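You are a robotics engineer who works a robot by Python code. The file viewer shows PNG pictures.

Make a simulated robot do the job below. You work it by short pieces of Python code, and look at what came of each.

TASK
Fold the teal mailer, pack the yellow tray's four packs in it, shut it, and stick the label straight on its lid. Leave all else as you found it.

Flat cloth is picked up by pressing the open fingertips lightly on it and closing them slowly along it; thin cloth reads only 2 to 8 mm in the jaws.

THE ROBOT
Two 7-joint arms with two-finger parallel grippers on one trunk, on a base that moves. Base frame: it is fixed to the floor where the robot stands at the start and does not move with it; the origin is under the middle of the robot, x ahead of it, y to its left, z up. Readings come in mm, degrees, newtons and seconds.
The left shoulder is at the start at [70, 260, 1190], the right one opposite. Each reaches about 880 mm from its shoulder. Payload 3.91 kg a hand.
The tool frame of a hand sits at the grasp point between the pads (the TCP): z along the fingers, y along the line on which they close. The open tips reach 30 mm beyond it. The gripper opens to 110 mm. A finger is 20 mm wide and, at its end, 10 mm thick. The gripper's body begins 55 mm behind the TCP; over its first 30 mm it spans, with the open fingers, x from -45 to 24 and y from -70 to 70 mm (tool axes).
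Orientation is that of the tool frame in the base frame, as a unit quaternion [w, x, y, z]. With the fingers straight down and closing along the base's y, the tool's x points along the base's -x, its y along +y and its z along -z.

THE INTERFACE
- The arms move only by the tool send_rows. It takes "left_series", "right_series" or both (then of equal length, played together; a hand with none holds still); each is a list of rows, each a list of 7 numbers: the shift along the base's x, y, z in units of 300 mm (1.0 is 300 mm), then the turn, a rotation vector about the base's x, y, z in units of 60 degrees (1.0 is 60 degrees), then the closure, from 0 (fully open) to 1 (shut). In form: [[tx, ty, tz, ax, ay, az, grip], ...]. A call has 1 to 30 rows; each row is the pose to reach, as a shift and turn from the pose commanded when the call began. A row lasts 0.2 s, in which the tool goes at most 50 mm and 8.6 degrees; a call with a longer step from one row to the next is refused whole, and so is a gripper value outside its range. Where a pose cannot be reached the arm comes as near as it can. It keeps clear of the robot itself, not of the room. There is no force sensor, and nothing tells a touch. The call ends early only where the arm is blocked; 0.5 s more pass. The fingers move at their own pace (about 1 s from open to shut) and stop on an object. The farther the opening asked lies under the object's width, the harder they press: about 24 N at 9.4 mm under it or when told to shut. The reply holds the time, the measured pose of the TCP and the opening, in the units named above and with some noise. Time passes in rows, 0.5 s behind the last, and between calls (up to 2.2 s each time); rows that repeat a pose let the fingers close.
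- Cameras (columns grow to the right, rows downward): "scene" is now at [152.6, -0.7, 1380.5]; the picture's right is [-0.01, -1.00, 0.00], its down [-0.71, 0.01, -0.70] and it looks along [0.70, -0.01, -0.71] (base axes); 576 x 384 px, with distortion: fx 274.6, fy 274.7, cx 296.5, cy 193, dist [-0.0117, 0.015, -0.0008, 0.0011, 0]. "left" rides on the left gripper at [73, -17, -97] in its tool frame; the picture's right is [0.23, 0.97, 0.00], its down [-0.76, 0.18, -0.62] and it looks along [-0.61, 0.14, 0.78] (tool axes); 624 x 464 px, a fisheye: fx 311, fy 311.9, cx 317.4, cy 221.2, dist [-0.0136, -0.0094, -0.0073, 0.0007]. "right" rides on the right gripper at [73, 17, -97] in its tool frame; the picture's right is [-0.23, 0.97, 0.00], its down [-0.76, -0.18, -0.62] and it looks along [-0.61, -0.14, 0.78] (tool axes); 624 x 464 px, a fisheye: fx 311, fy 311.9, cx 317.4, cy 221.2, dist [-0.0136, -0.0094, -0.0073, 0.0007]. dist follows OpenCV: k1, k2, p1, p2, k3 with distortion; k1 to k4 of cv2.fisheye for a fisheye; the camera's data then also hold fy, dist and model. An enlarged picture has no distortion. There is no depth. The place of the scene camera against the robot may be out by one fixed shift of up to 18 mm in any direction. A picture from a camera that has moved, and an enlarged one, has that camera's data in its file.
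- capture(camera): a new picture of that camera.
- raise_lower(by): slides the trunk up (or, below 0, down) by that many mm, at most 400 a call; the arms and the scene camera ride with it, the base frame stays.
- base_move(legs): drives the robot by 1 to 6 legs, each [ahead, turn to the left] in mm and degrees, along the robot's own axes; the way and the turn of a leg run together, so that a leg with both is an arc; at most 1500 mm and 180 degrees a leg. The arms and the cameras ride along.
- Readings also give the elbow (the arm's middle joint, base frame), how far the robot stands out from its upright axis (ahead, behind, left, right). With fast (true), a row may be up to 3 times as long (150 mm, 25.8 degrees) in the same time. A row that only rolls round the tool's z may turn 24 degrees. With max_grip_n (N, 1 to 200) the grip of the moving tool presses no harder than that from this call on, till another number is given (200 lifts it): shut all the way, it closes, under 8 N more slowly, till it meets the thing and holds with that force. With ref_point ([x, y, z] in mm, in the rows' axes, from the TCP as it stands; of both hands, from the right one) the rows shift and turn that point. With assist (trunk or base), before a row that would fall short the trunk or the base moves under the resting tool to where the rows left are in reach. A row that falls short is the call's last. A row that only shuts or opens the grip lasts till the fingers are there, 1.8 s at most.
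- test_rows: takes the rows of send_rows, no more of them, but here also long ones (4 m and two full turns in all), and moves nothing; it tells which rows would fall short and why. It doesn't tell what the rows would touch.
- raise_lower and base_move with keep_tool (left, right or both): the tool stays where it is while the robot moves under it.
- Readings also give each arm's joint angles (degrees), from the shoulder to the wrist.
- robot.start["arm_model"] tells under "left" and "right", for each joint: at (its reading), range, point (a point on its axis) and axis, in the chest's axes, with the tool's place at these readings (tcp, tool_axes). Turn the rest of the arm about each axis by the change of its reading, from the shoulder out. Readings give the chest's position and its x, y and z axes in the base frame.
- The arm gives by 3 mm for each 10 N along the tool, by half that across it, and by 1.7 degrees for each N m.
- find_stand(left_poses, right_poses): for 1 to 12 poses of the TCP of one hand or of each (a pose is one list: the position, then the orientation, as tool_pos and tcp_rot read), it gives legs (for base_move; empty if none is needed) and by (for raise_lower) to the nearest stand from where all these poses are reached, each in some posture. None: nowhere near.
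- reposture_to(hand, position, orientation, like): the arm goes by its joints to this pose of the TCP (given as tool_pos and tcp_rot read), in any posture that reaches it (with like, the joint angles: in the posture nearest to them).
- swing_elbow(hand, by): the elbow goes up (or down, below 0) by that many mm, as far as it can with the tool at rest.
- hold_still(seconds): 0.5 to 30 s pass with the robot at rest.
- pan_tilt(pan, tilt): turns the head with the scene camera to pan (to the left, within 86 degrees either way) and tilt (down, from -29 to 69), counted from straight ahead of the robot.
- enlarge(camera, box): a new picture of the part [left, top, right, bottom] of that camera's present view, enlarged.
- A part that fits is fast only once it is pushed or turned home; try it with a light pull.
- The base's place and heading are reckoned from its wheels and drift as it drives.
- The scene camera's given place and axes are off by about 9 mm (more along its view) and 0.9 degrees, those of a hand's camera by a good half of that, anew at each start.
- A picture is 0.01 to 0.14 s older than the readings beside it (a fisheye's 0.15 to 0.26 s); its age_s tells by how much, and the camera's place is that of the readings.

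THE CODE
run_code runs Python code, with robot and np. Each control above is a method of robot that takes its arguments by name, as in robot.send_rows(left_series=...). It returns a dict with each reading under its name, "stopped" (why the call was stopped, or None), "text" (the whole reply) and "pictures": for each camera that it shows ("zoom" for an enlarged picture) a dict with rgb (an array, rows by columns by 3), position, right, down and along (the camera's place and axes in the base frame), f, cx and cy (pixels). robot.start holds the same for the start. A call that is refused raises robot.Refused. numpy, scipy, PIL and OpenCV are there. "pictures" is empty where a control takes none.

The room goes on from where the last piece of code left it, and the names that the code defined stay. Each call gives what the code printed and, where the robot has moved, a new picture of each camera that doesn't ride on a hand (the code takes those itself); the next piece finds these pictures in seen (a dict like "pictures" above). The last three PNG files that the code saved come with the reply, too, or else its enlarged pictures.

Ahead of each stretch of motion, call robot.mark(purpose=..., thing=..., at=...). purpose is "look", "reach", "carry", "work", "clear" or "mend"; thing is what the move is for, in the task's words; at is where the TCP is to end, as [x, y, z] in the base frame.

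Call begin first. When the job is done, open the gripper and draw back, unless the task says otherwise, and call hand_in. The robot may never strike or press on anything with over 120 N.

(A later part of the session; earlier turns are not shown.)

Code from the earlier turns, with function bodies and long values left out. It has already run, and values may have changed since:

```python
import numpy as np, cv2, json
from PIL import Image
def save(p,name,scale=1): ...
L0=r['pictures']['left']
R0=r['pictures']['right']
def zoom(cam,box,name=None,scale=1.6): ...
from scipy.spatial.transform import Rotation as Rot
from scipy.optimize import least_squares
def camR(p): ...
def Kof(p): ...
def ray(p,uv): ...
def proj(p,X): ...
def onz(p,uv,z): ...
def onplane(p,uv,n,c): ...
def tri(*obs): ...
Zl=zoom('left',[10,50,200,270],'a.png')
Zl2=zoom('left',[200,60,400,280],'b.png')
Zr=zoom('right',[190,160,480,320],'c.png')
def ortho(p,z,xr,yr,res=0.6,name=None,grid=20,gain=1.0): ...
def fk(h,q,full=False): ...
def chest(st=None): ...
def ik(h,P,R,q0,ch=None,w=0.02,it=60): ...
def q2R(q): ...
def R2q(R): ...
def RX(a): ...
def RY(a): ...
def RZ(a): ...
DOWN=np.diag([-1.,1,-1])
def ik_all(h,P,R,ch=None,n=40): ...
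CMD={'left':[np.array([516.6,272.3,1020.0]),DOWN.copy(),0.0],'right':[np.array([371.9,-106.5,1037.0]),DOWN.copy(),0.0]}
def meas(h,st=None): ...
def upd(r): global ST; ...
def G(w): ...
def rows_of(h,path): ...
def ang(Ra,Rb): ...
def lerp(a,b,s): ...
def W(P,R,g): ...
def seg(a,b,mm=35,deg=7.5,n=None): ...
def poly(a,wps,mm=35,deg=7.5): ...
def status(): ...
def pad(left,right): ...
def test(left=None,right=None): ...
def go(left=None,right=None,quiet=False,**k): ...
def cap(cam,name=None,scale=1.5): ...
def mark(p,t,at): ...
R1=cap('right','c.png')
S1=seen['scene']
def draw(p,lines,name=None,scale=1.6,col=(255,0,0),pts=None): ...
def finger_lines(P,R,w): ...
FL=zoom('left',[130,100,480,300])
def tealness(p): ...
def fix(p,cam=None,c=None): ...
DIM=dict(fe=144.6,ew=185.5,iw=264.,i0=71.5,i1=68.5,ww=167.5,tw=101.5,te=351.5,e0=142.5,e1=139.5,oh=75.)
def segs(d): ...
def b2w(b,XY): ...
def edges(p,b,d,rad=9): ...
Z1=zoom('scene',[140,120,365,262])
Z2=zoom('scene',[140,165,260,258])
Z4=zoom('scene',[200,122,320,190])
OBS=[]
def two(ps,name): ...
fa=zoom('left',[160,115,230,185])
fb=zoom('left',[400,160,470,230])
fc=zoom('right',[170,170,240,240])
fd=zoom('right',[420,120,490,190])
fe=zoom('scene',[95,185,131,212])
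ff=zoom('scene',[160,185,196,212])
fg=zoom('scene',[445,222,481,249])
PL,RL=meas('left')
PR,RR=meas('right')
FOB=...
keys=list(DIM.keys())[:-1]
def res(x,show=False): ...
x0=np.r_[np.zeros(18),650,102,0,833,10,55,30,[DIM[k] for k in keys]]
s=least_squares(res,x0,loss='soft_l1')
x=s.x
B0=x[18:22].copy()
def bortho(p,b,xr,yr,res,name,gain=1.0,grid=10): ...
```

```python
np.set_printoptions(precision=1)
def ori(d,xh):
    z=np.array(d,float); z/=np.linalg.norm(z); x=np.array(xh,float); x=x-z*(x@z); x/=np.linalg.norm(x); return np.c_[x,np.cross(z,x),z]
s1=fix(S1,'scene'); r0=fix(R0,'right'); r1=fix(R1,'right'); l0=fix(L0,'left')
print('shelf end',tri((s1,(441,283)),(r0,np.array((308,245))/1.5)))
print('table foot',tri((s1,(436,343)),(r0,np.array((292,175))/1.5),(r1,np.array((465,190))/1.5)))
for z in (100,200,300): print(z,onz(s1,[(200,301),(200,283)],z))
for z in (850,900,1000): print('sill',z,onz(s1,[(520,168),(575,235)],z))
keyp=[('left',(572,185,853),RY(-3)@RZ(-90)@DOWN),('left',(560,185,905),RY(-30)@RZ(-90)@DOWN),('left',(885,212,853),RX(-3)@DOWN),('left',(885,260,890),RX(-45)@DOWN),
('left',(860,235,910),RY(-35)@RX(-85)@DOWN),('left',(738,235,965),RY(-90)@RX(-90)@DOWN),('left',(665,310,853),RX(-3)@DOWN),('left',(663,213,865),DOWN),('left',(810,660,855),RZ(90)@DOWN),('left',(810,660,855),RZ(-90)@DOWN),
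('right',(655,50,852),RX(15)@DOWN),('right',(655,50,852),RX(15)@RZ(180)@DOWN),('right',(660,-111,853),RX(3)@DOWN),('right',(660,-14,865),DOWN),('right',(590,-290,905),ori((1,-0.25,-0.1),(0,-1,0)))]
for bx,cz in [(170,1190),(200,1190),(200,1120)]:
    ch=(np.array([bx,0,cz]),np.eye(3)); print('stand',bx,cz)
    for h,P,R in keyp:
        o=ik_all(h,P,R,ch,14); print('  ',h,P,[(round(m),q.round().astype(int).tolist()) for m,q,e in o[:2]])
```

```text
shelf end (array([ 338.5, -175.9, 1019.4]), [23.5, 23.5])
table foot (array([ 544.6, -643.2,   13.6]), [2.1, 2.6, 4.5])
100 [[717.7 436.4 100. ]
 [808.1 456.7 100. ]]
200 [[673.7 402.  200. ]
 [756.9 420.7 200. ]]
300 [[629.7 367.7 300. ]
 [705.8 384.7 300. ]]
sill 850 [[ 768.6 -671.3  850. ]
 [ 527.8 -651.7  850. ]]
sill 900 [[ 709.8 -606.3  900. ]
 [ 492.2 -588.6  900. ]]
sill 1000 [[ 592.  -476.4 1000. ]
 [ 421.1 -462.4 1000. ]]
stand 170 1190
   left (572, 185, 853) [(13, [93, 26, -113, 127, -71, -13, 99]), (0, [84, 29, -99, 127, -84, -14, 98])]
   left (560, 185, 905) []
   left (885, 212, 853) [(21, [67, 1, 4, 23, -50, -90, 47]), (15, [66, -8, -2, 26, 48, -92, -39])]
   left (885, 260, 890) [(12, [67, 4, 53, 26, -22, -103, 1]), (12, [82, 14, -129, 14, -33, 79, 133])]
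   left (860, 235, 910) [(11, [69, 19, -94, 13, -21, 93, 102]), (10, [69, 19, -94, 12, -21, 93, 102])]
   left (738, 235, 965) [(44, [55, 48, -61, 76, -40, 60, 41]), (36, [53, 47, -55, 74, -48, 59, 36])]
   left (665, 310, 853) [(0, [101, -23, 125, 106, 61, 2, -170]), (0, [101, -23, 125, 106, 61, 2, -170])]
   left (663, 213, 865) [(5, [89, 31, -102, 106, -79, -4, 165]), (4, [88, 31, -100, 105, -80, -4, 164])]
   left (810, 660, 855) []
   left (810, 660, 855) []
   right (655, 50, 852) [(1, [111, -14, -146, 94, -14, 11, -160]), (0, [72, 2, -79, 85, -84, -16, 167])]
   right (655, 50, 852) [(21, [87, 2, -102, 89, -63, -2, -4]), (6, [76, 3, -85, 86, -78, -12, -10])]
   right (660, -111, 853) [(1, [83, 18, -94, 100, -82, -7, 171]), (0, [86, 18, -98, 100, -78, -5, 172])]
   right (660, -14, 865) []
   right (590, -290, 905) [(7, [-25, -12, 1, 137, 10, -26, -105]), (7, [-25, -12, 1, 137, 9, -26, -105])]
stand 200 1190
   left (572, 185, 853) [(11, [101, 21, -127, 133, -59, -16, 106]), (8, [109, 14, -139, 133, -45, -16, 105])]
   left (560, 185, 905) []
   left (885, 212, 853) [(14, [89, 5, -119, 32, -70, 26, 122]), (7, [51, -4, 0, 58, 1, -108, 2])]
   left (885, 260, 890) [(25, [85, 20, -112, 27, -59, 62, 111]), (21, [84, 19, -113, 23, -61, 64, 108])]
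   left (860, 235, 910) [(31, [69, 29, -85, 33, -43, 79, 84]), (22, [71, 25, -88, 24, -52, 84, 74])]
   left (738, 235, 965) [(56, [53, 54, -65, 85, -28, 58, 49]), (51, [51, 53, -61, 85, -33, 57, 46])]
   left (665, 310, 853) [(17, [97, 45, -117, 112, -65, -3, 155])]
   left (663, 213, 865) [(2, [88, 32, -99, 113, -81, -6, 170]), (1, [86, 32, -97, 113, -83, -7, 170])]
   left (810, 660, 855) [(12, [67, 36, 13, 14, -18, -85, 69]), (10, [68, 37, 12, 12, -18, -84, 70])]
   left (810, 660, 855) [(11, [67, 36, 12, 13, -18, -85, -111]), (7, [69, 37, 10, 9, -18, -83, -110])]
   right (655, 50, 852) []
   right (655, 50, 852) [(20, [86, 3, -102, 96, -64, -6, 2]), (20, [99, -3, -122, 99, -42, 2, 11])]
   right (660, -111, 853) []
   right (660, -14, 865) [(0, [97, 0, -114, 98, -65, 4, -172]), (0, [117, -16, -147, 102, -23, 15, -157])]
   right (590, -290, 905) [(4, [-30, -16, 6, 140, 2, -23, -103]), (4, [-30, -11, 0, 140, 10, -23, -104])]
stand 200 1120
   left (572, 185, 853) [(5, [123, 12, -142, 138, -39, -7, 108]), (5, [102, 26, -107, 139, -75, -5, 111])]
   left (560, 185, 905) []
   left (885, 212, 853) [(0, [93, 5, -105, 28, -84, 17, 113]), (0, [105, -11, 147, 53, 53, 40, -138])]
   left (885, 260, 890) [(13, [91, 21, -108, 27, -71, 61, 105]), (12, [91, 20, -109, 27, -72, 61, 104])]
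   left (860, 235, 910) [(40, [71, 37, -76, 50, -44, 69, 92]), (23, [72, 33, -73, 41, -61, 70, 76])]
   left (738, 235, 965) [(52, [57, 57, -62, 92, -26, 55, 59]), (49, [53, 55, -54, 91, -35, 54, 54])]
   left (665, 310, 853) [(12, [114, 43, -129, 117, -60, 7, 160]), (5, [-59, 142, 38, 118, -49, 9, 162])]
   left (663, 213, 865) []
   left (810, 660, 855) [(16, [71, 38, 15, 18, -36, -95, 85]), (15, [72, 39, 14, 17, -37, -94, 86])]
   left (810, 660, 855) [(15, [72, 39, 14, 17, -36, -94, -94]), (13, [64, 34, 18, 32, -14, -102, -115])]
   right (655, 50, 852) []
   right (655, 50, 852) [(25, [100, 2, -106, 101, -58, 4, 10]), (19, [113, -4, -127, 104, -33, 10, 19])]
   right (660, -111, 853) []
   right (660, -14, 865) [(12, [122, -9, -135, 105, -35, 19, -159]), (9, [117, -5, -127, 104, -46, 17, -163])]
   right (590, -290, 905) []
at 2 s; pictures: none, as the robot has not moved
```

```python
FAR=RZ(180)@DOWN
def tcp(R,pt,off): return np.array(pt,float)-R@np.array(off,float)
Rf=RZ(-90)@DOWN
kp=[('left',(572,180,853),RY(-3)@Rf),('left',tcp(RY(-15)@Rf,(535,180,868),(0,-35,30)),RY(-15)@Rf),('left',tcp(RY(-15)@Rf,(535,180,868),(0,35,30)),RY(-15)@Rf),('left',(880,212,853),RX(-3)@FAR),('left',(880,260,890),RX(-45)@FAR),
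('left',(860,235,910),RY(-35)@RX(-85)@FAR),('left',(738,235,965),RY(-90)@RX(-90)@FAR),('left',(665,310,853),RX(-3)@FAR),('left',(655,213,865),RY(-10)@FAR),('left',(800,660,855),RZ(90)@DOWN),('left',(800,660,855),RZ(-90)@DOWN),
('right',(655,60,852),RX(10)@RZ(90)@DOWN),('right',(660,-111,853),RX(3)@FAR),('right',(655,-14,865),RY(-10)@FAR)]
for bx,cz in [(180,1190),(200,1190),(200,1250),(220,1250)]:
    ch=(np.array([bx,0,cz]),np.eye(3)); print('stand',bx,cz)
    for h,P,R in kp:
        o=ik_all(h,P,R,ch,16); print('  ',h,np.round(P),[(round(m),q.round().astype(int).tolist()) for m,q,e in o[:2]])
```

```text
stand 180 1190
   left [572 180 853] [(15, [97, 23, -119, 129, -66, -14, 102]), (4, [87, 27, -104, 129, -80, -14, 101])]
   left [561. 180. 906.] [(2, [121, 4, -145, 142, -39, -27, 117]), (1, [109, 16, -126, 143, -64, -24, 121])]
   left [493. 180. 888.] []
   left [880 212 853] [(15, [65, -8, -5, 28, 61, -95, 129]), (12, [57, -3, 12, 44, -39, -103, -146])]
   left [880 260 890] [(24, [85, 19, -121, 26, -44, 69, -56]), (22, [85, 18, -121, 24, -46, 70, -59])]
   left [860 235 910] [(30, [66, 28, -95, 32, 13, 82, -49]), (29, [68, 28, -91, 31, -14, 82, -72])]
   left [738 235 965] [(53, [66, 53, -93, 82, 3, 62, -113]), (38, [55, 51, -65, 80, -32, 60, -134])]
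   left [665 310 853] [(15, [105, 39, -132, 109, -53, 2, -25]), (13, [91, 45, -108, 107, -71, -2, -29])]
   left [655 213 865] [(5, [88, 33, -101, 118, -79, -17, -6]), (0, [84, 33, -95, 118, -84, -18, -6])]
   left [800 660 855] []
   left [800 660 855] []
   right [655  60 852] [(20, [90, -3, -107, 88, -63, 1, 91]), (15, [87, -2, -101, 86, -69, -3, 89])]
   right [ 660 -111  853] [(23, [97, 15, -117, 105, -61, 0, -2]), (15, [92, 17, -108, 104, -69, -2, -4])]
   right [655 -14 865] [(16, [107, -7, -129, 104, -50, -2, 17]), (15, [96, -1, -112, 101, -69, -8, 11])]
stand 200 1190
   left [572 180 853] [(11, [96, 23, -117, 133, -68, -16, 106]), (6, [89, 26, -107, 133, -78, -16, 107])]
   left [561. 180. 906.] []
   left [493. 180. 888.] []
   left [880 212 853] [(20, [92, 7, -125, 42, -64, 29, -49]), (10, [92, -13, 128, 40, 67, 26, 58])]
   left [880 260 890] [(33, [86, 26, -111, 38, -51, 57, -61]), (23, [85, 22, -108, 30, -61, 58, -70])]
   left [860 235 910] [(40, [67, 34, -89, 44, -14, 75, -72]), (39, [67, 34, -88, 43, -19, 76, -76])]
   left [738 235 965] [(48, [58, 55, -77, 86, -15, 59, -124]), (41, [53, 54, -66, 85, -27, 58, -131])]
   left [665 310 853] [(12, [91, 47, -107, 112, -72, -4, -26]), (9, [88, 48, -102, 111, -75, -5, -27])]
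   left [655 213 865] [(18, [105, 26, -129, 123, -55, -15, 1]), (5, [88, 33, -102, 122, -79, -18, -1])]
   left [800 660 855] [(22, [60, 32, 16, 28, 16, -93, 39]), (21, [60, 32, 16, 29, 16, -94, 39])]
   left [800 660 855] [(12, [66, 38, 12, 14, -33, -85, -98]), (4, [71, 39, 7, 6, -32, -80, -98])]
   right [655  60 852] [(1, [77, -2, -87, 88, -83, -12, 88]), (0, [77, -2, -86, 88, -84, -13, 87])]
   right [ 660 -111  853] [(2, [83, 19, -95, 107, -82, -8, -3]), (0, [82, 19, -93, 107, -84, -9, -3])]
   right [655 -14 865] [(20, [100, -3, -117, 106, -64, -7, 17]), (9, [93, 0, -107, 105, -75, -11, 14])]
stand 200 1250
   left [572 180 853] [(18, [92, 20, -127, 126, -59, -22, 100]), (5, [100, 12, -142, 127, -43, -22, 102])]
   left [561. 180. 906.] [(3, [100, 11, -132, 141, -63, -36, 123]), (3, [107, 4, -144, 140, -47, -37, 121])]
   left [493. 180. 888.] []
   left [880 212 853] [(17, [52, -6, -7, 44, 41, -98, 148]), (17, [81, 1, -121, 21, -67, 28, -62])]
   left [880 260 890] [(28, [80, 21, -116, 30, -42, 62, -58]), (27, [81, 24, -120, 36, -32, 61, -49])]
   left [860 235 910] [(21, [62, 24, -92, 23, -8, 87, -72]), (16, [59, 22, -92, 18, 17, 89, -49])]
   left [738 235 965] [(47, [57, 52, -86, 79, -5, 63, -125]), (43, [55, 51, -80, 78, -13, 63, -129])]
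   left [665 310 853] [(11, [77, 47, -98, 105, -73, -12, -33]), (5, [99, -18, 138, 108, 47, -4, 5])]
   left [655 213 865] [(21, [90, 30, -119, 117, -63, -23, -6]), (21, [94, 27, -126, 118, -56, -22, -4])]
   left [800 660 855] []
   left [800 660 855] []
   right [655  60 852] [(4, [70, -2, -87, 82, -80, -19, 80]), (3, [19, -19, -31, 92, 7, -112, -61])]
   right [ 660 -111  853] [(6, [101, 5, -141, 106, -36, -1, 5]), (2, [103, 2, -145, 106, -31, 0, 7])]
   right [655 -14 865] [(13, [86, -1, -111, 99, -71, -17, 10]), (10, [85, 0, -109, 99, -74, -18, 9])]
stand 220 1250
   left [572 180 853] [(3, [77, 26, -107, 130, -81, -26, 104]), (3, [77, 26, -107, 130, -81, -26, 104])]
   left [561. 180. 906.] [(0, [106, 0, -145, 144, -48, -40, 127]), (0, [106, 0, -145, 144, -49, -40, 127])]
   left [493. 180. 888.] []
   left [880 212 853] [(14, [51, -6, -13, 45, 63, -101, 131]), (11, [45, -4, 10, 57, -31, -104, -154])]
   left [880 260 890] [(36, [80, 28, -111, 44, -43, 53, -57]), (35, [79, 27, -107, 40, -49, 52, -63])]
   left [860 235 910] [(36, [61, 31, -90, 38, -11, 78, -75]), (28, [58, 28, -97, 30, 34, 81, -37])]
   left [738 235 965] [(46, [62, 54, -101, 83, 13, 60, -115]), (35, [48, 53, -69, 82, -26, 60, -137])]
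   left [665 310 853] [(14, [79, 48, -103, 110, -70, -12, -29]), (9, [75, 48, -95, 110, -75, -14, -30])]
   left [655 213 865] [(13, [84, 32, -111, 121, -71, -26, -3]), (10, [99, 22, -137, 122, -48, -23, 1])]
   left [800 660 855] [(15, [61, 30, 21, 17, 31, -81, 23]), (6, [65, 31, 22, 8, 33, -75, 21])]
   left [800 660 855] [(4, [64, 39, 8, 6, -32, -73, -98]), (3, [65, 39, 7, 5, -32, -73, -98])]
   right [655  60 852] [(19, [82, -4, -108, 90, -62, -8, 93]), (18, [86, -5, -114, 91, -57, -6, 95])]
   right [ 660 -111  853] [(15, [97, 10, -132, 109, -46, -6, 4]), (4, [75, 19, -96, 106, -80, -16, -5])]
   right [655 -14 865] [(17, [89, -3, -116, 104, -67, -16, 16]), (15, [98, -8, -129, 106, -53, -12, 21])]
at 2 s; pictures: none, as the robot has not moved
```

```python
mark('reach','teal mailer',(717,272,1020))
r=robot.base_move(legs=[[200,0]]); upd(r); print(r['text'])
for h in('left','right'):
    P,R=meas(h); CMD[h]=[P,R,0.0]
L1=cap('left','a.png'); R2=cap('right','b.png')
```

```text
clock: 4.0
left_tool_pos: [712.9, 272.8, 1018.7]
left_tcp_rot: [-0.001, -0.001, 1.0, 0.0]
left_width: 110.1
left_joint angles: [111.7, 36.5, -105.1, 104.7, -83.8, 16.3, 156.8]
left_elbow: [564.1, 462.3, 1300.4]
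right_tool_pos: [591.9, -335.4, 999.9]
right_tcp_rot: [-0.003, 0.381, 0.925, 0.0]
right_width: 110.0
right_joint angles: [125.3, 51.5, -121.4, 133.3, -73.4, 13.7, -147.5]
right_elbow: [483.7, -540.3, 1322.6]
trunk travel left (down, up): [-698.0, 242.0]
robot x, y, heading: [196.0, 0.1, 0.0]
stands out: [569.0, 284.0, 534.0, 617.0]
chest position: [195.6, 0.6, 1187.4]
chest axes: [[1.0, -0.0013, -0.0019], [0.0013, 1.0, 0.0001], [0.0019, -0.0001, 1.0]]
head pan, tilt: [-0.5, 45.6]
at 4 s; pictures: scene, a.png, b.png
```

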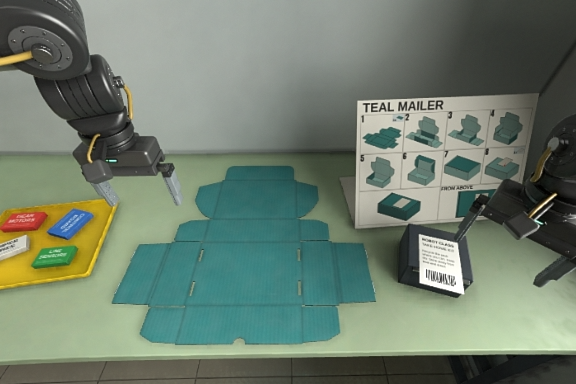

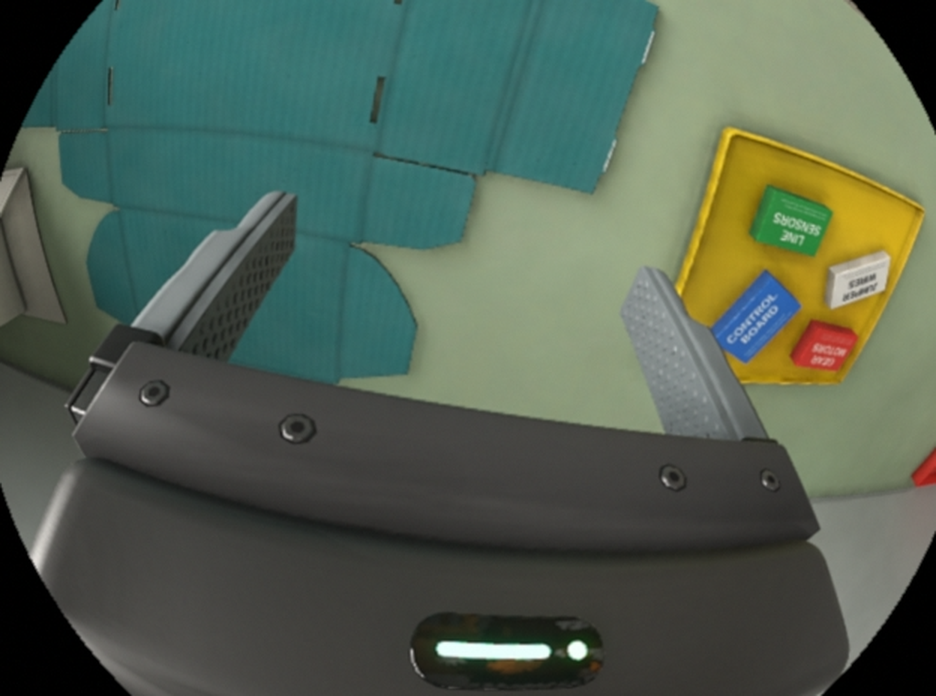

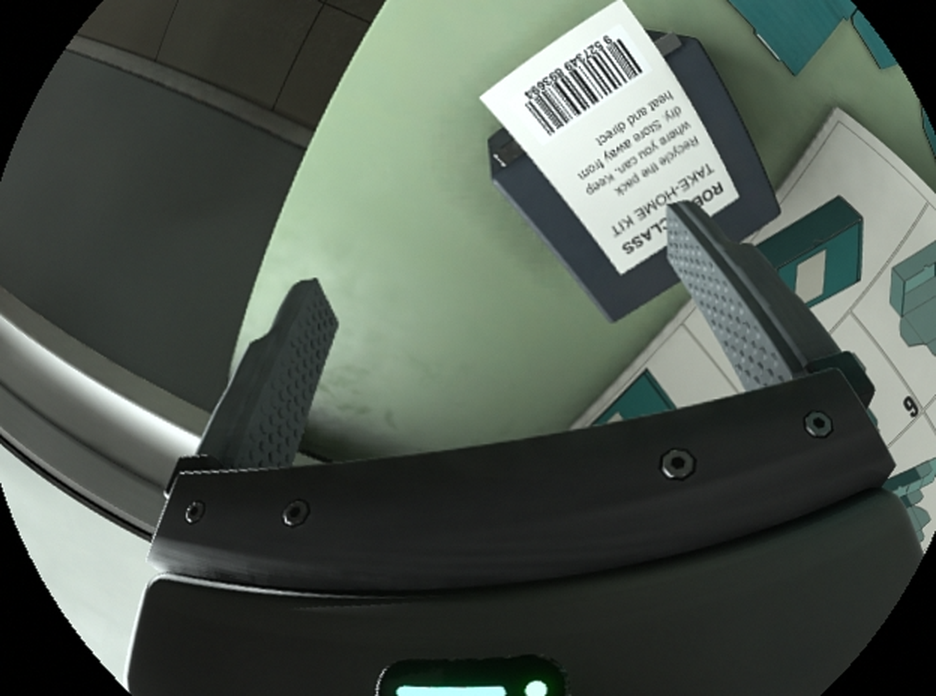

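```python
S2=seen['scene']
Y1=zoom('scene',[100,155,390,350]); Y2=zoom('scene',[105,215,255,350]); Y3=zoom('scene',[235,215,385,350]); Y4=zoom('scene',[180,160,330,250])
Y5=zoom('left',[200,0,450,260]); Y6=zoom('left',[30,20,300,260]); Y7=zoom('right',[470,0,590,70])
v2=[('scene',Y1),('scene',Y2),('scene',Y3),('scene',Y4),('left',Y5),('left',Y6),('left',L1),('right',Y7),('right',R2)]
OBS1=OBS; OBS2=[]
for cam,p in v2:
    e=edges(fix(p,cam),B0,DIM,10); print(cam,len(e))
    if e: OBS2.append((cam,p,e))
def res2(x,show=False):
    cal={'scene':x[0:6],'left':x[6:12],'right':x[12:18]}; d=dict(zip(keys,x[25:-3])); S=segs(d); b=np.r_[x[-3:],x[21]]; out=[res(x[:-3])]
    for cam,p,e in OBS2:
        q=fix(p,cam,cal[cam]); ks=np.array([k for k,_ in e]); P=onz(q,[u for _,u in e],b[3])
        A=b2w(b,S[ks,0]);B=b2w(b,S[ks,1]); t=(B-A)/np.linalg.norm(B-A,axis=1,keepdims=True)
        r=np.cross(t,P-A)[:,2]; out.append(r/(1.0 if 'dist' not in p else 2.5))
        if show: print(cam,np.median(np.abs(r)).round(2),np.abs(r).max().round(1))
    return np.concatenate(out)
s=least_squares(res2,np.r_[x,B0[:3]],loss='soft_l1'); res2(s.x,True); x2=s.x
np.set_printoptions(precision=2)
print(x2[0:6],x2[6:12],x2[12:18]); print('blank',x2[18:22],x2[-3:],'finger',x2[22:25]); print({k:round(float(v),1) for k,v in zip(keys,x2[25:-3])})
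CAL={'scene':x2[0:6].copy(),'left':x2[6:12].copy(),'right':x2[12:18].copy()}; B=np.r_[x2[-3:],x2[21]]; DIM.update(dict(zip(keys,x2[25:-3])))
LabR=zoom('right',[305,0,530,225],'a.png'); LabS=zoom('scene',[385,215,490,300],'b.png'); PkL=zoom('left',[440,75,624,270],'c.png'); PkS=zoom('scene',[0,190,135,295])
```

```text
scene 147
scene 58
scene 55
scene 54
left 35
left 59
left 60
right 39
right 15
scene 0.18 1.7
scene 0.11 0.8
scene 0.11 0.9
scene 0.21 1.0
left 0.47 1.1
left 0.64 1.9
left 1.46 2.8
right 0.73 1.5
right 0.37 0.7
[ 0.65  2.84 14.27  0.61  0.51  0.24] [ 1.35  4.69 -0.29  0.6   0.28 -0.01] [-4.64  0.59  2.28 -0.01 -0.19  0.25]
blank [662.95 100.01  -0.33 822.18] [660.98  98.14  -0.49] finger [ 9.95 56.82 30.04]
{'fe': 146.3, 'ew': 186.1, 'iw': 265.1, 'i0': 72.6, 'i1': 69.8, 'ww': 168.6, 'tw': 102.3, 'te': 358.9, 'e0': 144.0, 'e1': 141.6}
at 4 s; pictures: a.png, b.png, c.png
```

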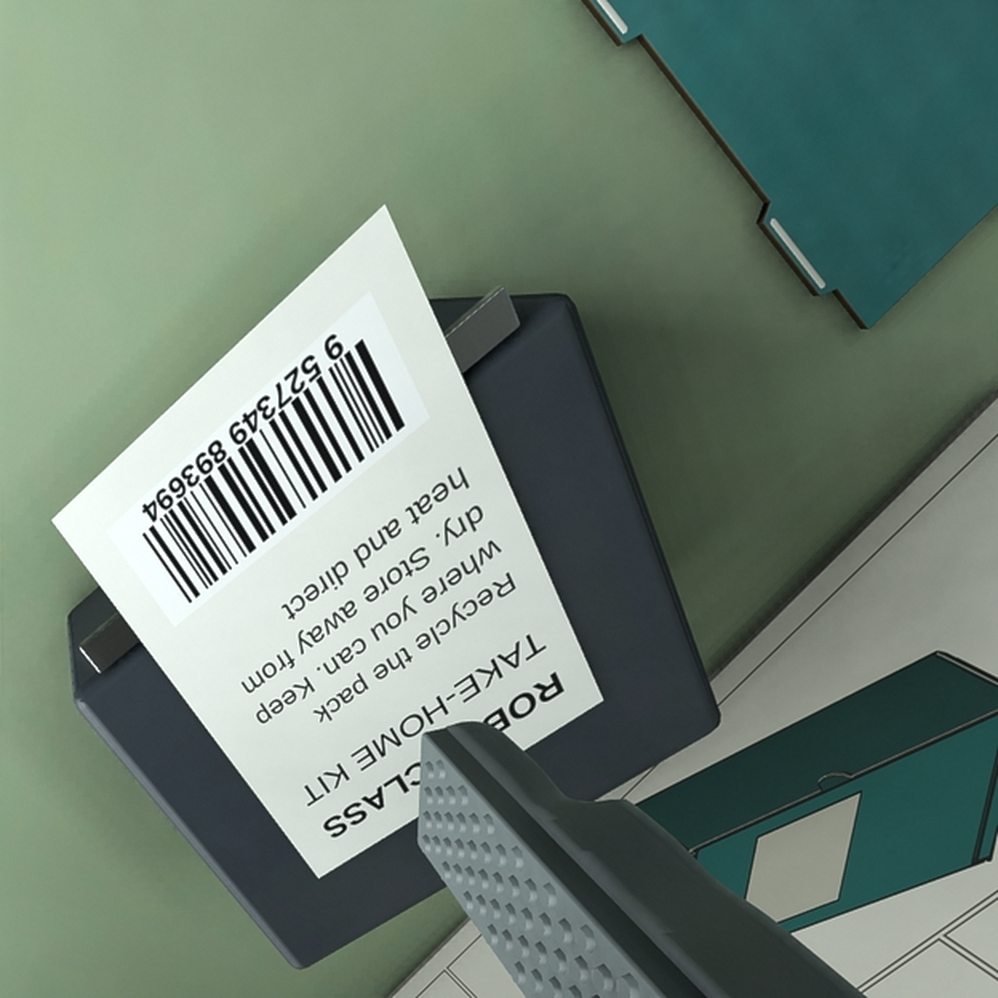

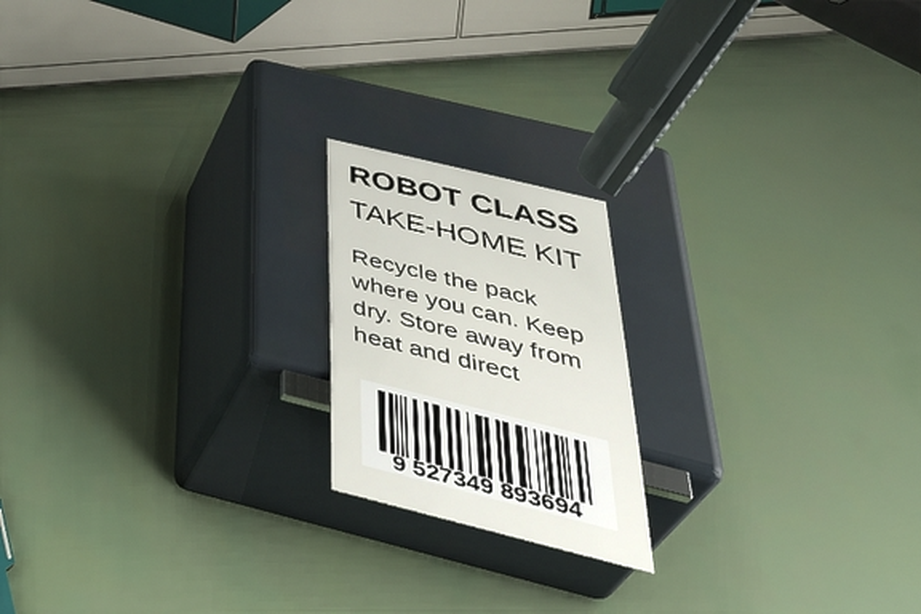

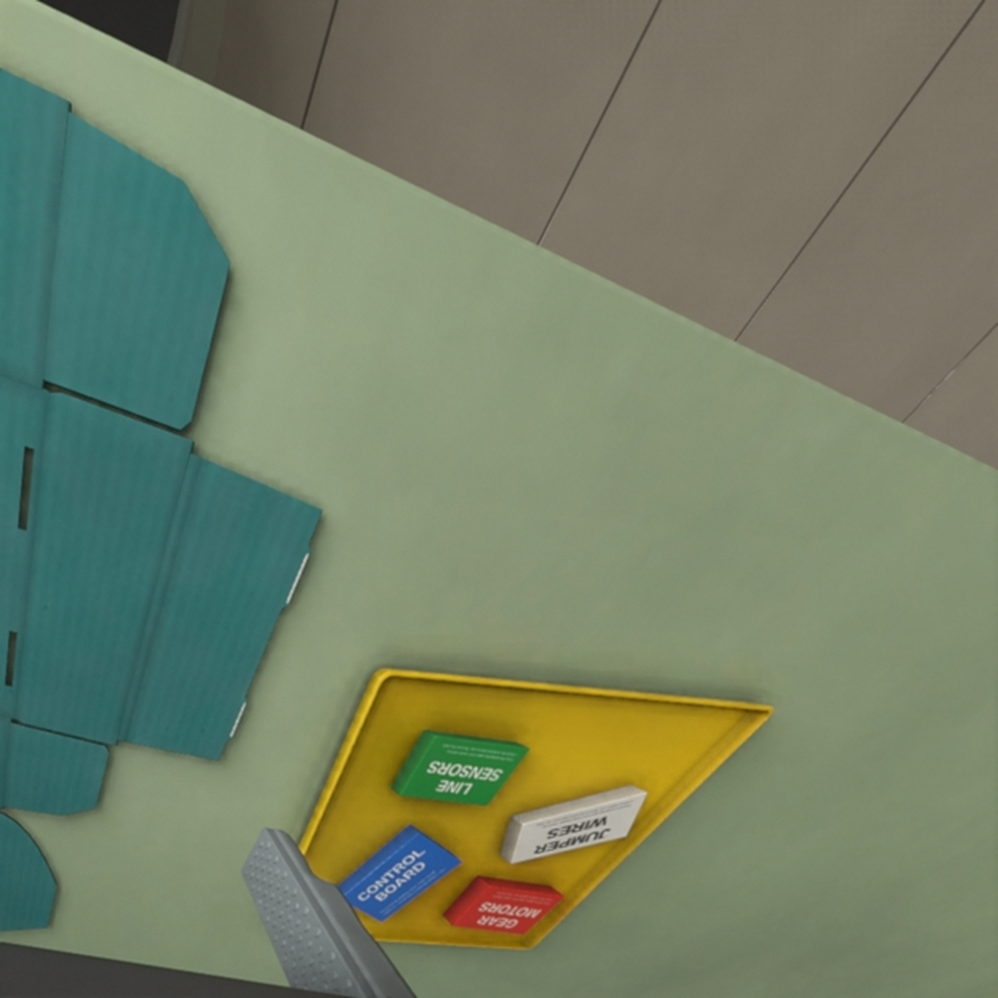

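```python
np.set_printoptions(precision=1)
PAN={}
PAN['base']=(None,None,None,[(-75.5,-117),(75.5,-117),(75.5,117),(-75.5,117)])
PAN['front']=('base',(-75.5,0),(0,1),[(-75.5,-115),(-146.3,-115),(-146.3,115),(-75.5,115)])
PAN['back']=('base',(75.5,0),(0,-1),[(75.5,-115),(146.5,-115),(146.5,115),(75.5,115)])
PAN['lid']=('back',(146.5,0),(0,-1),[(146.5,-107),(294,-107),(294,107),(146.5,107)])
PAN['tuck']=('lid',(294,0),(0,-1),[(294,-102.3),(338,-102.3),(353,-96),(359,-82),(359,82),(353,96),(338,102.3),(294,102.3)])
for s,n in((1,'L'),(-1,'R')):
    ear=[(78.5,115),(144.3,115),(141.3,161),(128.5,186),(82,186),(78.5,182)]
    PAN['fe'+n]=('front',(0,115*s),(s,0),[(-a,b*s) for a,b in ear]); PAN['be'+n]=('back',(0,115*s),(s,0),[(a,b*s) for a,b in ear])
    PAN['out'+n]=('base',(0,117*s),(s,0),[(-77,117*s),(-77,189*s),(77,189*s),(77,117*s)])
    PAN['top'+n]=('out'+n,(0,189*s),(s,0),[(-73,189*s),(-73,195.5*s),(73,195.5*s),(73,189*s)])
    PAN['in'+n]=('top'+n,(0,195.5*s),(s,0),[(-73,195.5*s),(-70,265*s),(70,265*s),(73,195.5*s)])
    PAN['wing'+n]=('lid',(0,107*s),(s,0),[(a,b*s) for a,b in[(149,107),(150,116),(157,130),(168,142),(187,156),(210,168.7),(266,168.7),(287,107)]])
ANG={k:0. for k in PAN if k!='base'}
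def Tb(b=None):
    b=B if b is None else b
    T=np.eye(4); T[:3,:3]=RZ(b[2]); T[:3,3]=[b[0],b[1],b[3]-3]; return T
def Tp(n,A=None,b=None):
    A=ANG if A is None else A
    par,p,ax,_=PAN[n]
    if par is None: return Tb(b)
    R=Rot.from_rotvec(np.radians(A[n])*np.array([ax[0],ax[1],0.])).as_matrix(); p=np.array([p[0],p[1],1.5]); T=np.eye(4); T[:3,:3]=R; T[:3,3]=p-R@p
    return Tp(par,A,b)@T
def app(T,P): return np.array(P,float)@T[:3,:3].T+T[:3,3]
def bw(P,b=None): return app(Tb(b),P)
def wb(P,b=None): return app(np.linalg.inv(Tb(b)),P)
def pp(n,XYZ,A=None,b=None): return app(Tp(n,A,b),XYZ)
def box_lines(A=None,b=None,z=3,only=None):
    return [pp(n,[(a,c,z) for a,c in PAN[n][3]+PAN[n][3][:1]],A,b) for n in PAN if only is None or n in only]
from matplotlib.path import Path as MP
```

```text
Traceback (most recent call last):
  File "code18", line 32, in <module>
    from matplotlib.path import Path as MP
ModuleNotFoundError: No module named 'matplotlib'
at 4 s; pictures: none, as the robot has not moved
```

```python
PPTS={}
for n,(par,p,ax,pl) in PAN.items():
    pl=np.array(pl,np.float32); lo,hi=pl.min(0),pl.max(0)
    g=[(a,c) for a in np.arange(lo[0],hi[0],7) for c in np.arange(lo[1],hi[1],7) if cv2.pointPolygonTest(pl,(float(a),float(c)),False)>=0]
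    for i in range(len(pl)):
        a,c=pl[i],pl[(i+1)%len(pl)]; g+=[tuple(v) for v in np.linspace(a,c,int(np.linalg.norm(c-a)/3)+2)]
    g=np.array(g,float); PPTS[n]=np.c_[g,np.full(len(g),1.5)]
def hand_boxes(h,w):
    cy=-17 if h=='left' else 17; o={}
    for s,n in((1,'+'),(-1,'-')):
        a=w/2
        o['tip'+n]=([-10,min(s*a,s*(a+10)),0],[10,max(s*a,s*(a+10)),30])
        o['fin'+n]=([-10,min(s*a,s*(a+15)),-55],[10,max(s*a,s*(a+15)),0])
        o['car'+n]=([-14,min(s*a,s*(a+20)),-75],[14,max(s*a,s*(a+20)),-45])
    o['body']=([-45,-70,-85],[24,70,-55]); o['house']=([-45,-65,-135],[40,65,-85])
    o['cam']=([50,cy-25,-135],[102,cy+25,-78]); o['wrist']=([-50,-50,-300],[50,50,-135])
    return {k:(np.array(a,float),np.array(b,float)) for k,(a,b) in o.items()}
def box_edges(lo,hi):
    c=np.array([[x,y,z] for x in(lo[0],hi[0]) for y in(lo[1],hi[1]) for z in(lo[2],hi[2])])
    return [c[[0,1,3,2,0]],c[[4,5,7,6,4]],c[[0,4]],c[[1,5]],c[[2,6]],c[[3,7]]]
def hand_lines(h,P,R,w): return [e@R.T+P for lo,hi in hand_boxes(h,w).values() for e in box_edges(lo,hi)]
def sdbox(Q,lo,hi):
    d=np.maximum(lo-Q,Q-hi); return np.linalg.norm(np.maximum(d,0),axis=1)+np.minimum(d.max(1),0)
def hand_pts(h,P,R,w,parts=None):
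    return {k:np.concatenate([np.linspace(e[i],e[i+1],8) for e in box_edges(lo,hi) for i in range(len(e)-1)])@R.T+P for k,(lo,hi) in hand_boxes(h,w).items() if parts is None or k in parts}
OBST={}
def clear(h,wp,A=None,b=None,other=None,thr=8):
    P,R,g=wp; w=110*(1-g); hb=hand_boxes(h,w); out={}
    sets={n:(pp(n,PPTS[n],A,b),1.5) for n in PAN}; sets.update({k:(v,0) for k,v in OBST.items()})
    if other is not None:
        for k,v in hand_pts('left' if h=='right' else 'right',other[0],other[1],110*(1-other[2])).items(): sets['o.'+k]=(v,0)
    for n,(Q,t) in sets.items():
        Q=(Q-P)@R
        for k,(lo,hi) in hb.items():
            d=sdbox(Q,lo,hi).min()-t
            if d<thr: out[k+'/'+n]=round(float(d),1)
    for k,v in hand_pts(h,P,R,w).items():
        v=v[v[:,0]>495]
        if len(v) and v[:,2].min()-(B[3]-3)<thr: out[k+'/table']=round(float(v[:,2].min()-(B[3]-3)),1)
    return out
p=fix(zoom('scene',[40,80,230,220]),'scene'); draw(p,hand_lines('left',*meas('left'),110),'a.png')
draw(fix(Y1,'scene'),box_lines(),'b.png')
lr=fix(LabR,'right'); ls=fix(LabS,'scene')
for a,c in [((385,205),(332,490)),((51,521),(654,573)),((316,879),(607,201)),((603,700),(327,139)),((301,968),(668,148)),((720,720),(255,60)),((75,703),(722,474))]:
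    print(tri((lr,np.array(a)/1.6),(ls,np.array(c)/1.6)))
s2=fix(S2,'scene'); s1=fix(S1,'scene')
for a,c in [((358,100),(343,67)),((537,93),(492,62)),((355,228),(343,176))]: print('card',tri((s2,a),(s1,c)))
```

```text
(array([ 591.4, -231.8,  894.8]), [1.3, 1.3])
(array([ 568.3, -304. ,  893.9]), [1.1, 1.1])
(array([ 674.4, -337.9,  897.8]), [0.5, 0.5])
(array([ 698.1, -266.4,  896.8]), [0.7, 0.7])
(array([ 689.9, -361.3,  900.6]), [0.2, 0.2])
(array([ 727.5, -254.7,  895.9]), [0.1, 0.1])
(array([ 594.1, -333.8,  893.2]), [0.8, 0.8])
card (array([ 905.3, -140.1, 1090.9]), [3.1, 3.1])
card (array([ 947.2, -557.3, 1084.8]), [0.2, 0.2])
card (array([ 769. , -152.8,  827.1]), [1.5, 1.5])
at 4 s; pictures: a.png, b.png
```

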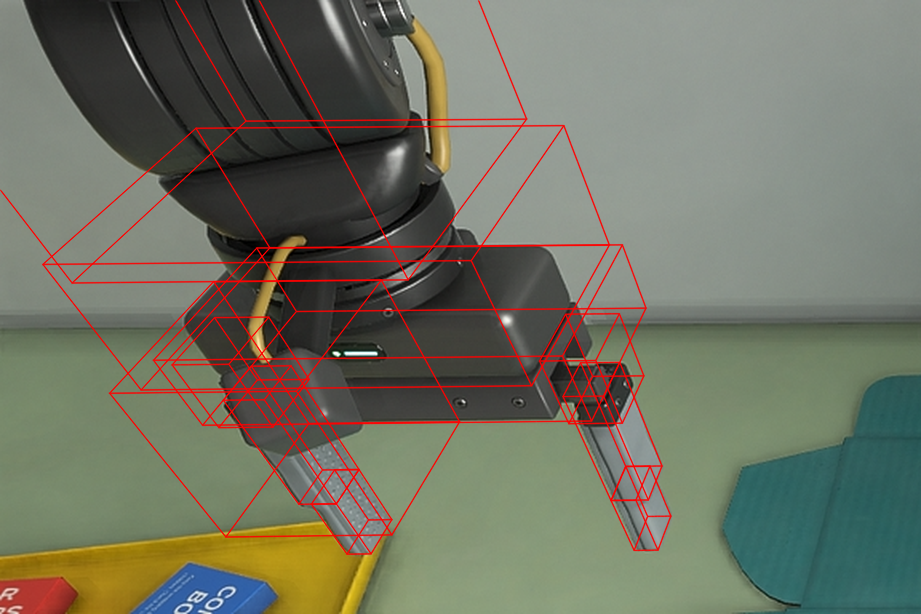

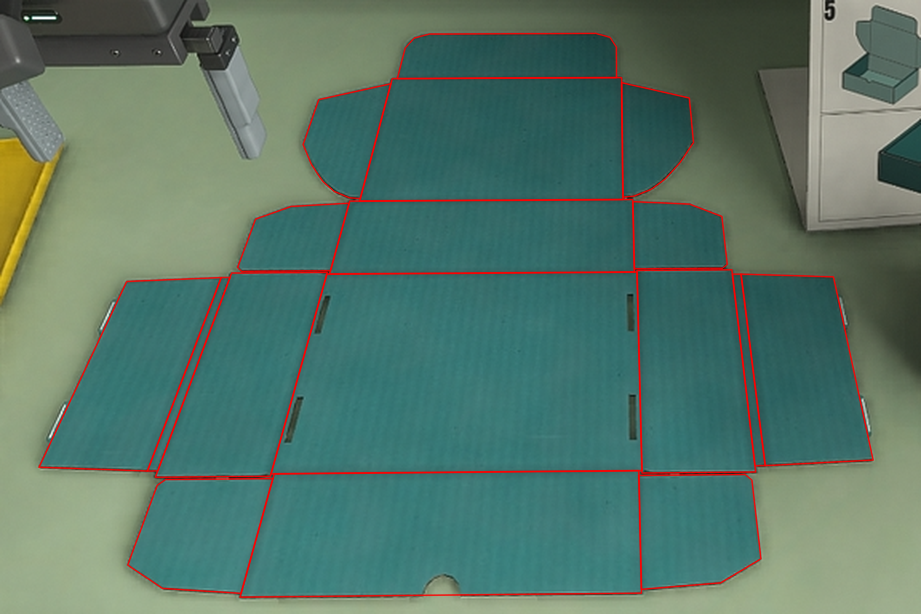

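```python
def hand_boxes(h,w):
    cy=-17 if h=='left' else 17; o={}
    for s,n in((1,'+'),(-1,'-')):
        a=w/2
        o['tip'+n]=([-10,min(s*a,s*(a+10)),0],[10,max(s*a,s*(a+10)),30])
        o['fin'+n]=([-10,min(s*a,s*(a+14)),-55],[10,max(s*a,s*(a+14)),0])
        o['car'+n]=([-13,min(s*a,s*(a+18)),-75],[13,max(s*a,s*(a+18)),-48])
    o['body']=([-45,-70,-85],[24,70,-55]); o['house']=([-45,-64,-118],[32,64,-85])
    o['cam']=([56,cy-21,-128],[98,cy+21,-80]); o['neck']=([-38,-38,-145],[38,38,-118]); o['wrist']=([-47,-47,-300],[47,47,-145])
    return {k:(np.array(a,float),np.array(b,float)) for k,(a,b) in o.items()}
def quad(a,b,c,d,n=25):
    a,b,c,d=map(lambda v:np.array(v,float),(a,b,c,d)); u=np.linspace(0,1,n)[:,None,None]; v=np.linspace(0,1,n)[None,:,None]
    return ((a*(1-u)+b*u)*(1-v)+(d*(1-u)+c*u)*v).reshape(-1,3)
OBST['card']=np.r_[quad((766,-152,820),(905,-140,1091),(947,-557,1085),(808,-570,820),40),quad((766,-152,820),(905,-140,1091),(965,-135,820),(965,-135,820),20)]
st=[(627,-225),(729,-252),(692,-363),(592,-335)]
OBST['stand']=np.concatenate([quad(*[(a,b,z) for a,b in st],12) for z in np.linspace(820,899,9)]+[quad((591,-232,896),(698,-266,896),(674,-338,896),(568,-304,896),12)])
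def bez(pts,s):
    pts=[np.array(p,float) for p in pts]
    while len(pts)>1: pts=[a+(b-a)*s for a,b in zip(pts[:-1],pts[1:])]
    return pts[0]
def ease(s,a=0.2):
    v=1/(1-a); s=float(np.clip(s,0,1))
    return v*s*s/(2*a) if s<a else (1-v*(1-s)**2/(2*a) if s>1-a else v*(s-a/2))
def slerp(Ra,Rb,s): return Rot.from_rotvec(Rot.from_matrix(Rb@Ra.T).as_rotvec()*s).as_matrix()@Ra
def flow(a,b,via=(),n=None,Rf=None,rs=(0,1),gs=(0,1),mm=42,deg=8.2,e=0.15):
    # smooth path a->b by Bezier control points; turn and grip run on the way
    def at(t):
        s=ease(t,e); u=float(np.clip((t-rs[0])/(rs[1]-rs[0]),0,1)); v=float(np.clip((t-gs[0])/(gs[1]-gs[0]),0,1))
        return [bez([a[0],*via,b[0]],s),Rf(u) if Rf else slerp(a[1],b[1],u),a[2]+(b[2]-a[2])*v]
    for m in ([n] if n else range(2,200)):
        p=[at((i+1)/m) for i in range(m)]; q=[a]+p
        if n or all(np.linalg.norm(x[0]-y[0])<=mm and ang(x[1],y[1])<=deg and abs(x[2]-y[2])<=0.25 for x,y in zip(q[:-1],q[1:])): return p
def check(h,path,A=None,other=None,thr=8,b=None):
    worst={}
    for i,wp in enumerate(path):
        o=None if other is None else (other[min(i,len(other)-1)] if isinstance(other[0],list) else other)
        for k,d in clear(h,wp,A[i] if isinstance(A,list) else A,b,o,thr).items():
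            if k not in worst or d<worst[k][0]: worst[k]=(d,i)
    print(h,'near:',dict(sorted(worst.items(),key=lambda kv:kv[1][0])))
def pose(R,pt,off,w): return W(np.array(pt,float)-R@np.array(off,float),R,G(w))
def BR(): return RZ(B[2])
Rh=BR()@RX(-10)@RZ(-90)@DOWN
holdL=pose(Rh,bw((5,40,3-5.5)),(10,0,30),20)
Re=BR()@RY(-3.5)@RZ(90)@DOWN
preR=pose(Re,bw((-146.3-7,-70,6)),(0,55,30),110)
a=CMD['right']; Rend=RZ(-225)@a[1]
pr=flow(a,preR,via=[(585,-150,1010),preR[0]+[0,0,110]],Rf=lambda u: slerp(np.eye(3),preR[1]@Rend.T,u)@RZ(-225*u)@a[1],rs=(0,0.95))
pl=flow(CMD['left'],W(holdL[0]+[0,0,10],holdL[1],holdL[2]),via=[holdL[0]+[0,10,110]],n=20,rs=(0,0.85),gs=(0,0.5))
pl+=seg(pl[-1],holdL,n=3)
print(len(pl),len(pr)); check('left',pl,other=pr); check('right',pr,other=pl)
r=test(pl,pr[:20])
for i in range(4):
    r=robot.capture(camera='scene'); print(r.get('left_tool_pos'),r.get('right_tool_pos'))
```

```text
23 29
left near: {'tip+/base': (-4.0, 22), 'tip-/base': (-4.0, 22), 'tip+/table': (-2.5, 22), 'tip-/table': (-2.5, 22)}
right near: {'tip+/table': (5.4, 28), 'tip+/front': (6.8, 28)}
every row is in reach
None None
None None
None None
None None
at 4 s; pictures: scene
```

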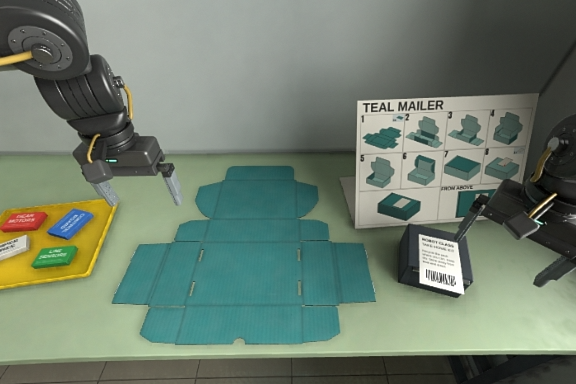

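```python
def rows_of(h,path):
    P0,R0_,g0=CMD[h]; out=[]; prev=np.zeros(3)
    for P,R,g in path:
        v=np.degrees(Rot.from_matrix(R@R0_.T).as_rotvec()); m=np.linalg.norm(v)
        if m>1e-6:
            v2=v*(m-360)/m
            if np.linalg.norm(v2-prev)<np.linalg.norm(v-prev): v=v2
        prev=v; out.append([float(t) for t in np.r_[(np.array(P)-P0)/300,v/60,np.clip(g,0,1)]])
    return out
def go(left=None,right=None,quiet=False,**k):
    left,right=pad(left,right); n=len(left or right); i=0
    while i<n:
        m=min(30,n-i)
        if 30<n-i<40: m=(n-i+1)//2
        kw={h+'_series':rows_of(h,p[i:i+m]) for h,p in(('left',left),('right',right)) if p}
        r=robot.send_rows(**kw,**k); upd(r)
        if r['stopped']:
            print('STOPPED',r['stopped']); print(r['text'])
            for h,p in(('left',left),('right',right)):
                if p: P,R=meas(h); CMD[h]=[P,R,p[i+m-1][2]]
            status(); raise RuntimeError('stopped')
        for h,p in(('left',left),('right',right)):
            if p: CMD[h]=[np.array(p[i+m-1][0],float),p[i+m-1][1].copy(),p[i+m-1][2]]
        i+=m
    if not quiet: status()
    return r
def ok(left=None,right=None):
    t=test(left,right)['text']; return t.startswith('every row is in reach')
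if ok(pl,pr):
    mark('reach','teal mailer: hold its base, front wall edge',preR[0])
    r=go(pl,pr); print(r['text'])
    Ra=cap('right','a.png'); La=cap('left','b.png')
```

```text
every row is in reach
left P [662.6 134.4 854.4] err [-3.7  0.9  6.4] rot err [-0.1 -0.1  0.3] w 20.2 q [98, 23, -120, 110, -52, -1, 85]
right P [559.1  30.4 859.6] err [-1.1  1.4  1.1] rot err [0.1 0.2 0.2] w 110.0 q [97, -10, -112, 111, -67, -5, 120]
chest [193.0, 0.5, 1190.8] t 10.7
clock: 10.7
left_tool_pos: [662.6, 134.4, 854.4]
left_tcp_rot: [0.063, 0.706, 0.703, -0.062]
left_width: 20.2
left_joint angles: [98.2, 23.0, -120.0, 110.5, -52.2, -0.9, 84.6]
left_elbow: [620.9, 382.2, 1225.6]
right_tool_pos: [559.1, 30.4, 859.6]
right_tcp_rot: [0.021, -0.705, 0.709, -0.02]
right_width: 110.0
right_joint angles: [97.1, -10.2, -112.4, 111.2, -67.0, -4.6, 119.9]
right_elbow: [630.0, -164.9, 1224.1]
left joints allow a turn about the tool's z of: [260.0, -90.0]
right joints allow a turn about the tool's z of: [50.0, -280.0]
trunk travel left (down, up): [-698.0, 242.0]
robot x, y, heading: [195.8, 0.1, 0.0]
stands out: [526.0, 284.0, 457.0, 326.0]
chest position: [193.0, 0.5, 1190.8]
chest axes: [[1.0, -0.0013, 0.0012], [0.0013, 1.0, 0.0], [-0.0012, 0.0, 1.0]]
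head pan, tilt: [-0.5, 45.6]
at 11 s; pictures: scene, a.png, b.png
```

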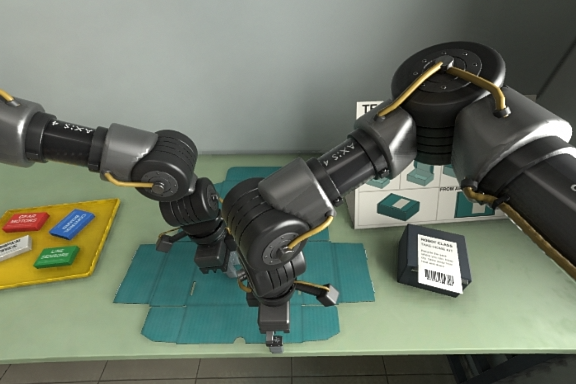

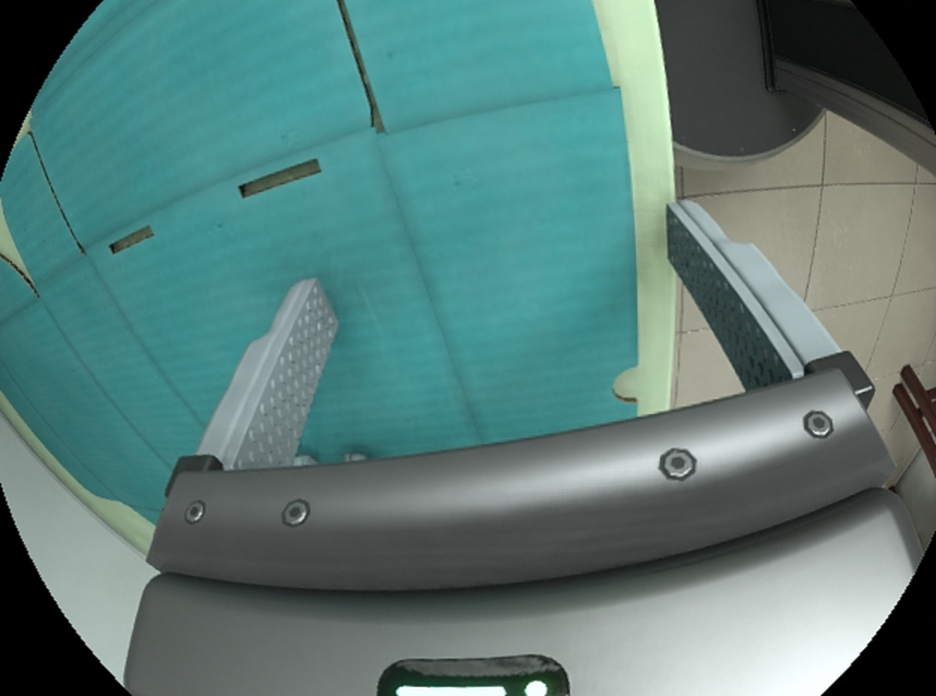

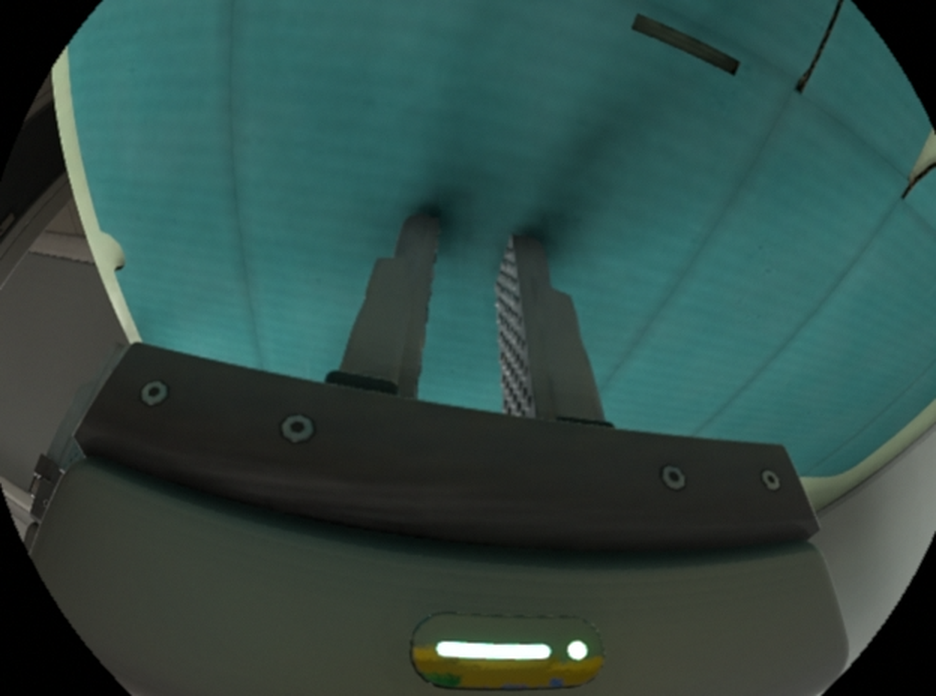

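```python
Rb=zoom('right',[330,20,560,290])
OBS2b=[('right',Rb,edges(fix(Rb,'right'),np.r_[B[:3],823],DIM,6))]; print(len(OBS2b[0][2]))
OBS2+=OBS2b
s=least_squares(lambda x: np.r_[res2(x),(x[21]-823.0)/0.05],x2,loss='soft_l1'); res2(s.x,True); x2=s.x
np.set_printoptions(precision=2)
print(x2[0:6],x2[6:12],x2[12:18]); print('blank',x2[18:22],x2[-3:],'finger',x2[22:25]); print({k:round(float(v),1) for k,v in zip(keys,x2[25:-3])})
CAL={'scene':x2[0:6].copy(),'left':x2[6:12].copy(),'right':x2[12:18].copy()}; B=np.r_[x2[-3:],823.0]; DIM.update(dict(zip(keys,x2[25:-3])))
np.set_printoptions(precision=1)
draw(fix(Rb,'right'),box_lines()+finger_lines(*meas('right'),110),'a.png')
draw(fix(La,'left'),box_lines()+finger_lines(*meas('left'),20),'b.png')
P,R=meas('right'); print('pad edge in blank frame',wb(P+R@np.array([0,55,30])),wb(P+R@np.array([0,-55,30])))
```

```text
14
scene 0.19 1.7
scene 0.1 0.8
scene 0.11 0.9
scene 0.21 1.0
left 0.44 1.2
left 0.64 2.0
left 1.42 2.8
right 0.69 1.5
right 0.37 0.7
right 0.23 0.3
[ 0.6   2.82 13.8   0.62  0.51  0.25] [ 1.41  4.92 -0.93  0.63  0.26 -0.  ] [-4.79  0.72  1.78 -0.   -0.16  0.23]
blank [662.32  99.97  -0.34 823.  ] [660.49  98.12  -0.5 ] finger [ 9.98 57.01 29.94]
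{'fe': 146.2, 'ew': 186.0, 'iw': 264.9, 'i0': 72.5, 'i1': 69.7, 'ww': 168.5, 'tw': 102.2, 'te': 358.7, 'e0': 143.9, 'e1': 141.5}
pad edge in blank frame [-154.   -68.7    6.5] [-44.1 -68.4  12.8]
at 11 s; pictures: a.png, b.png
```

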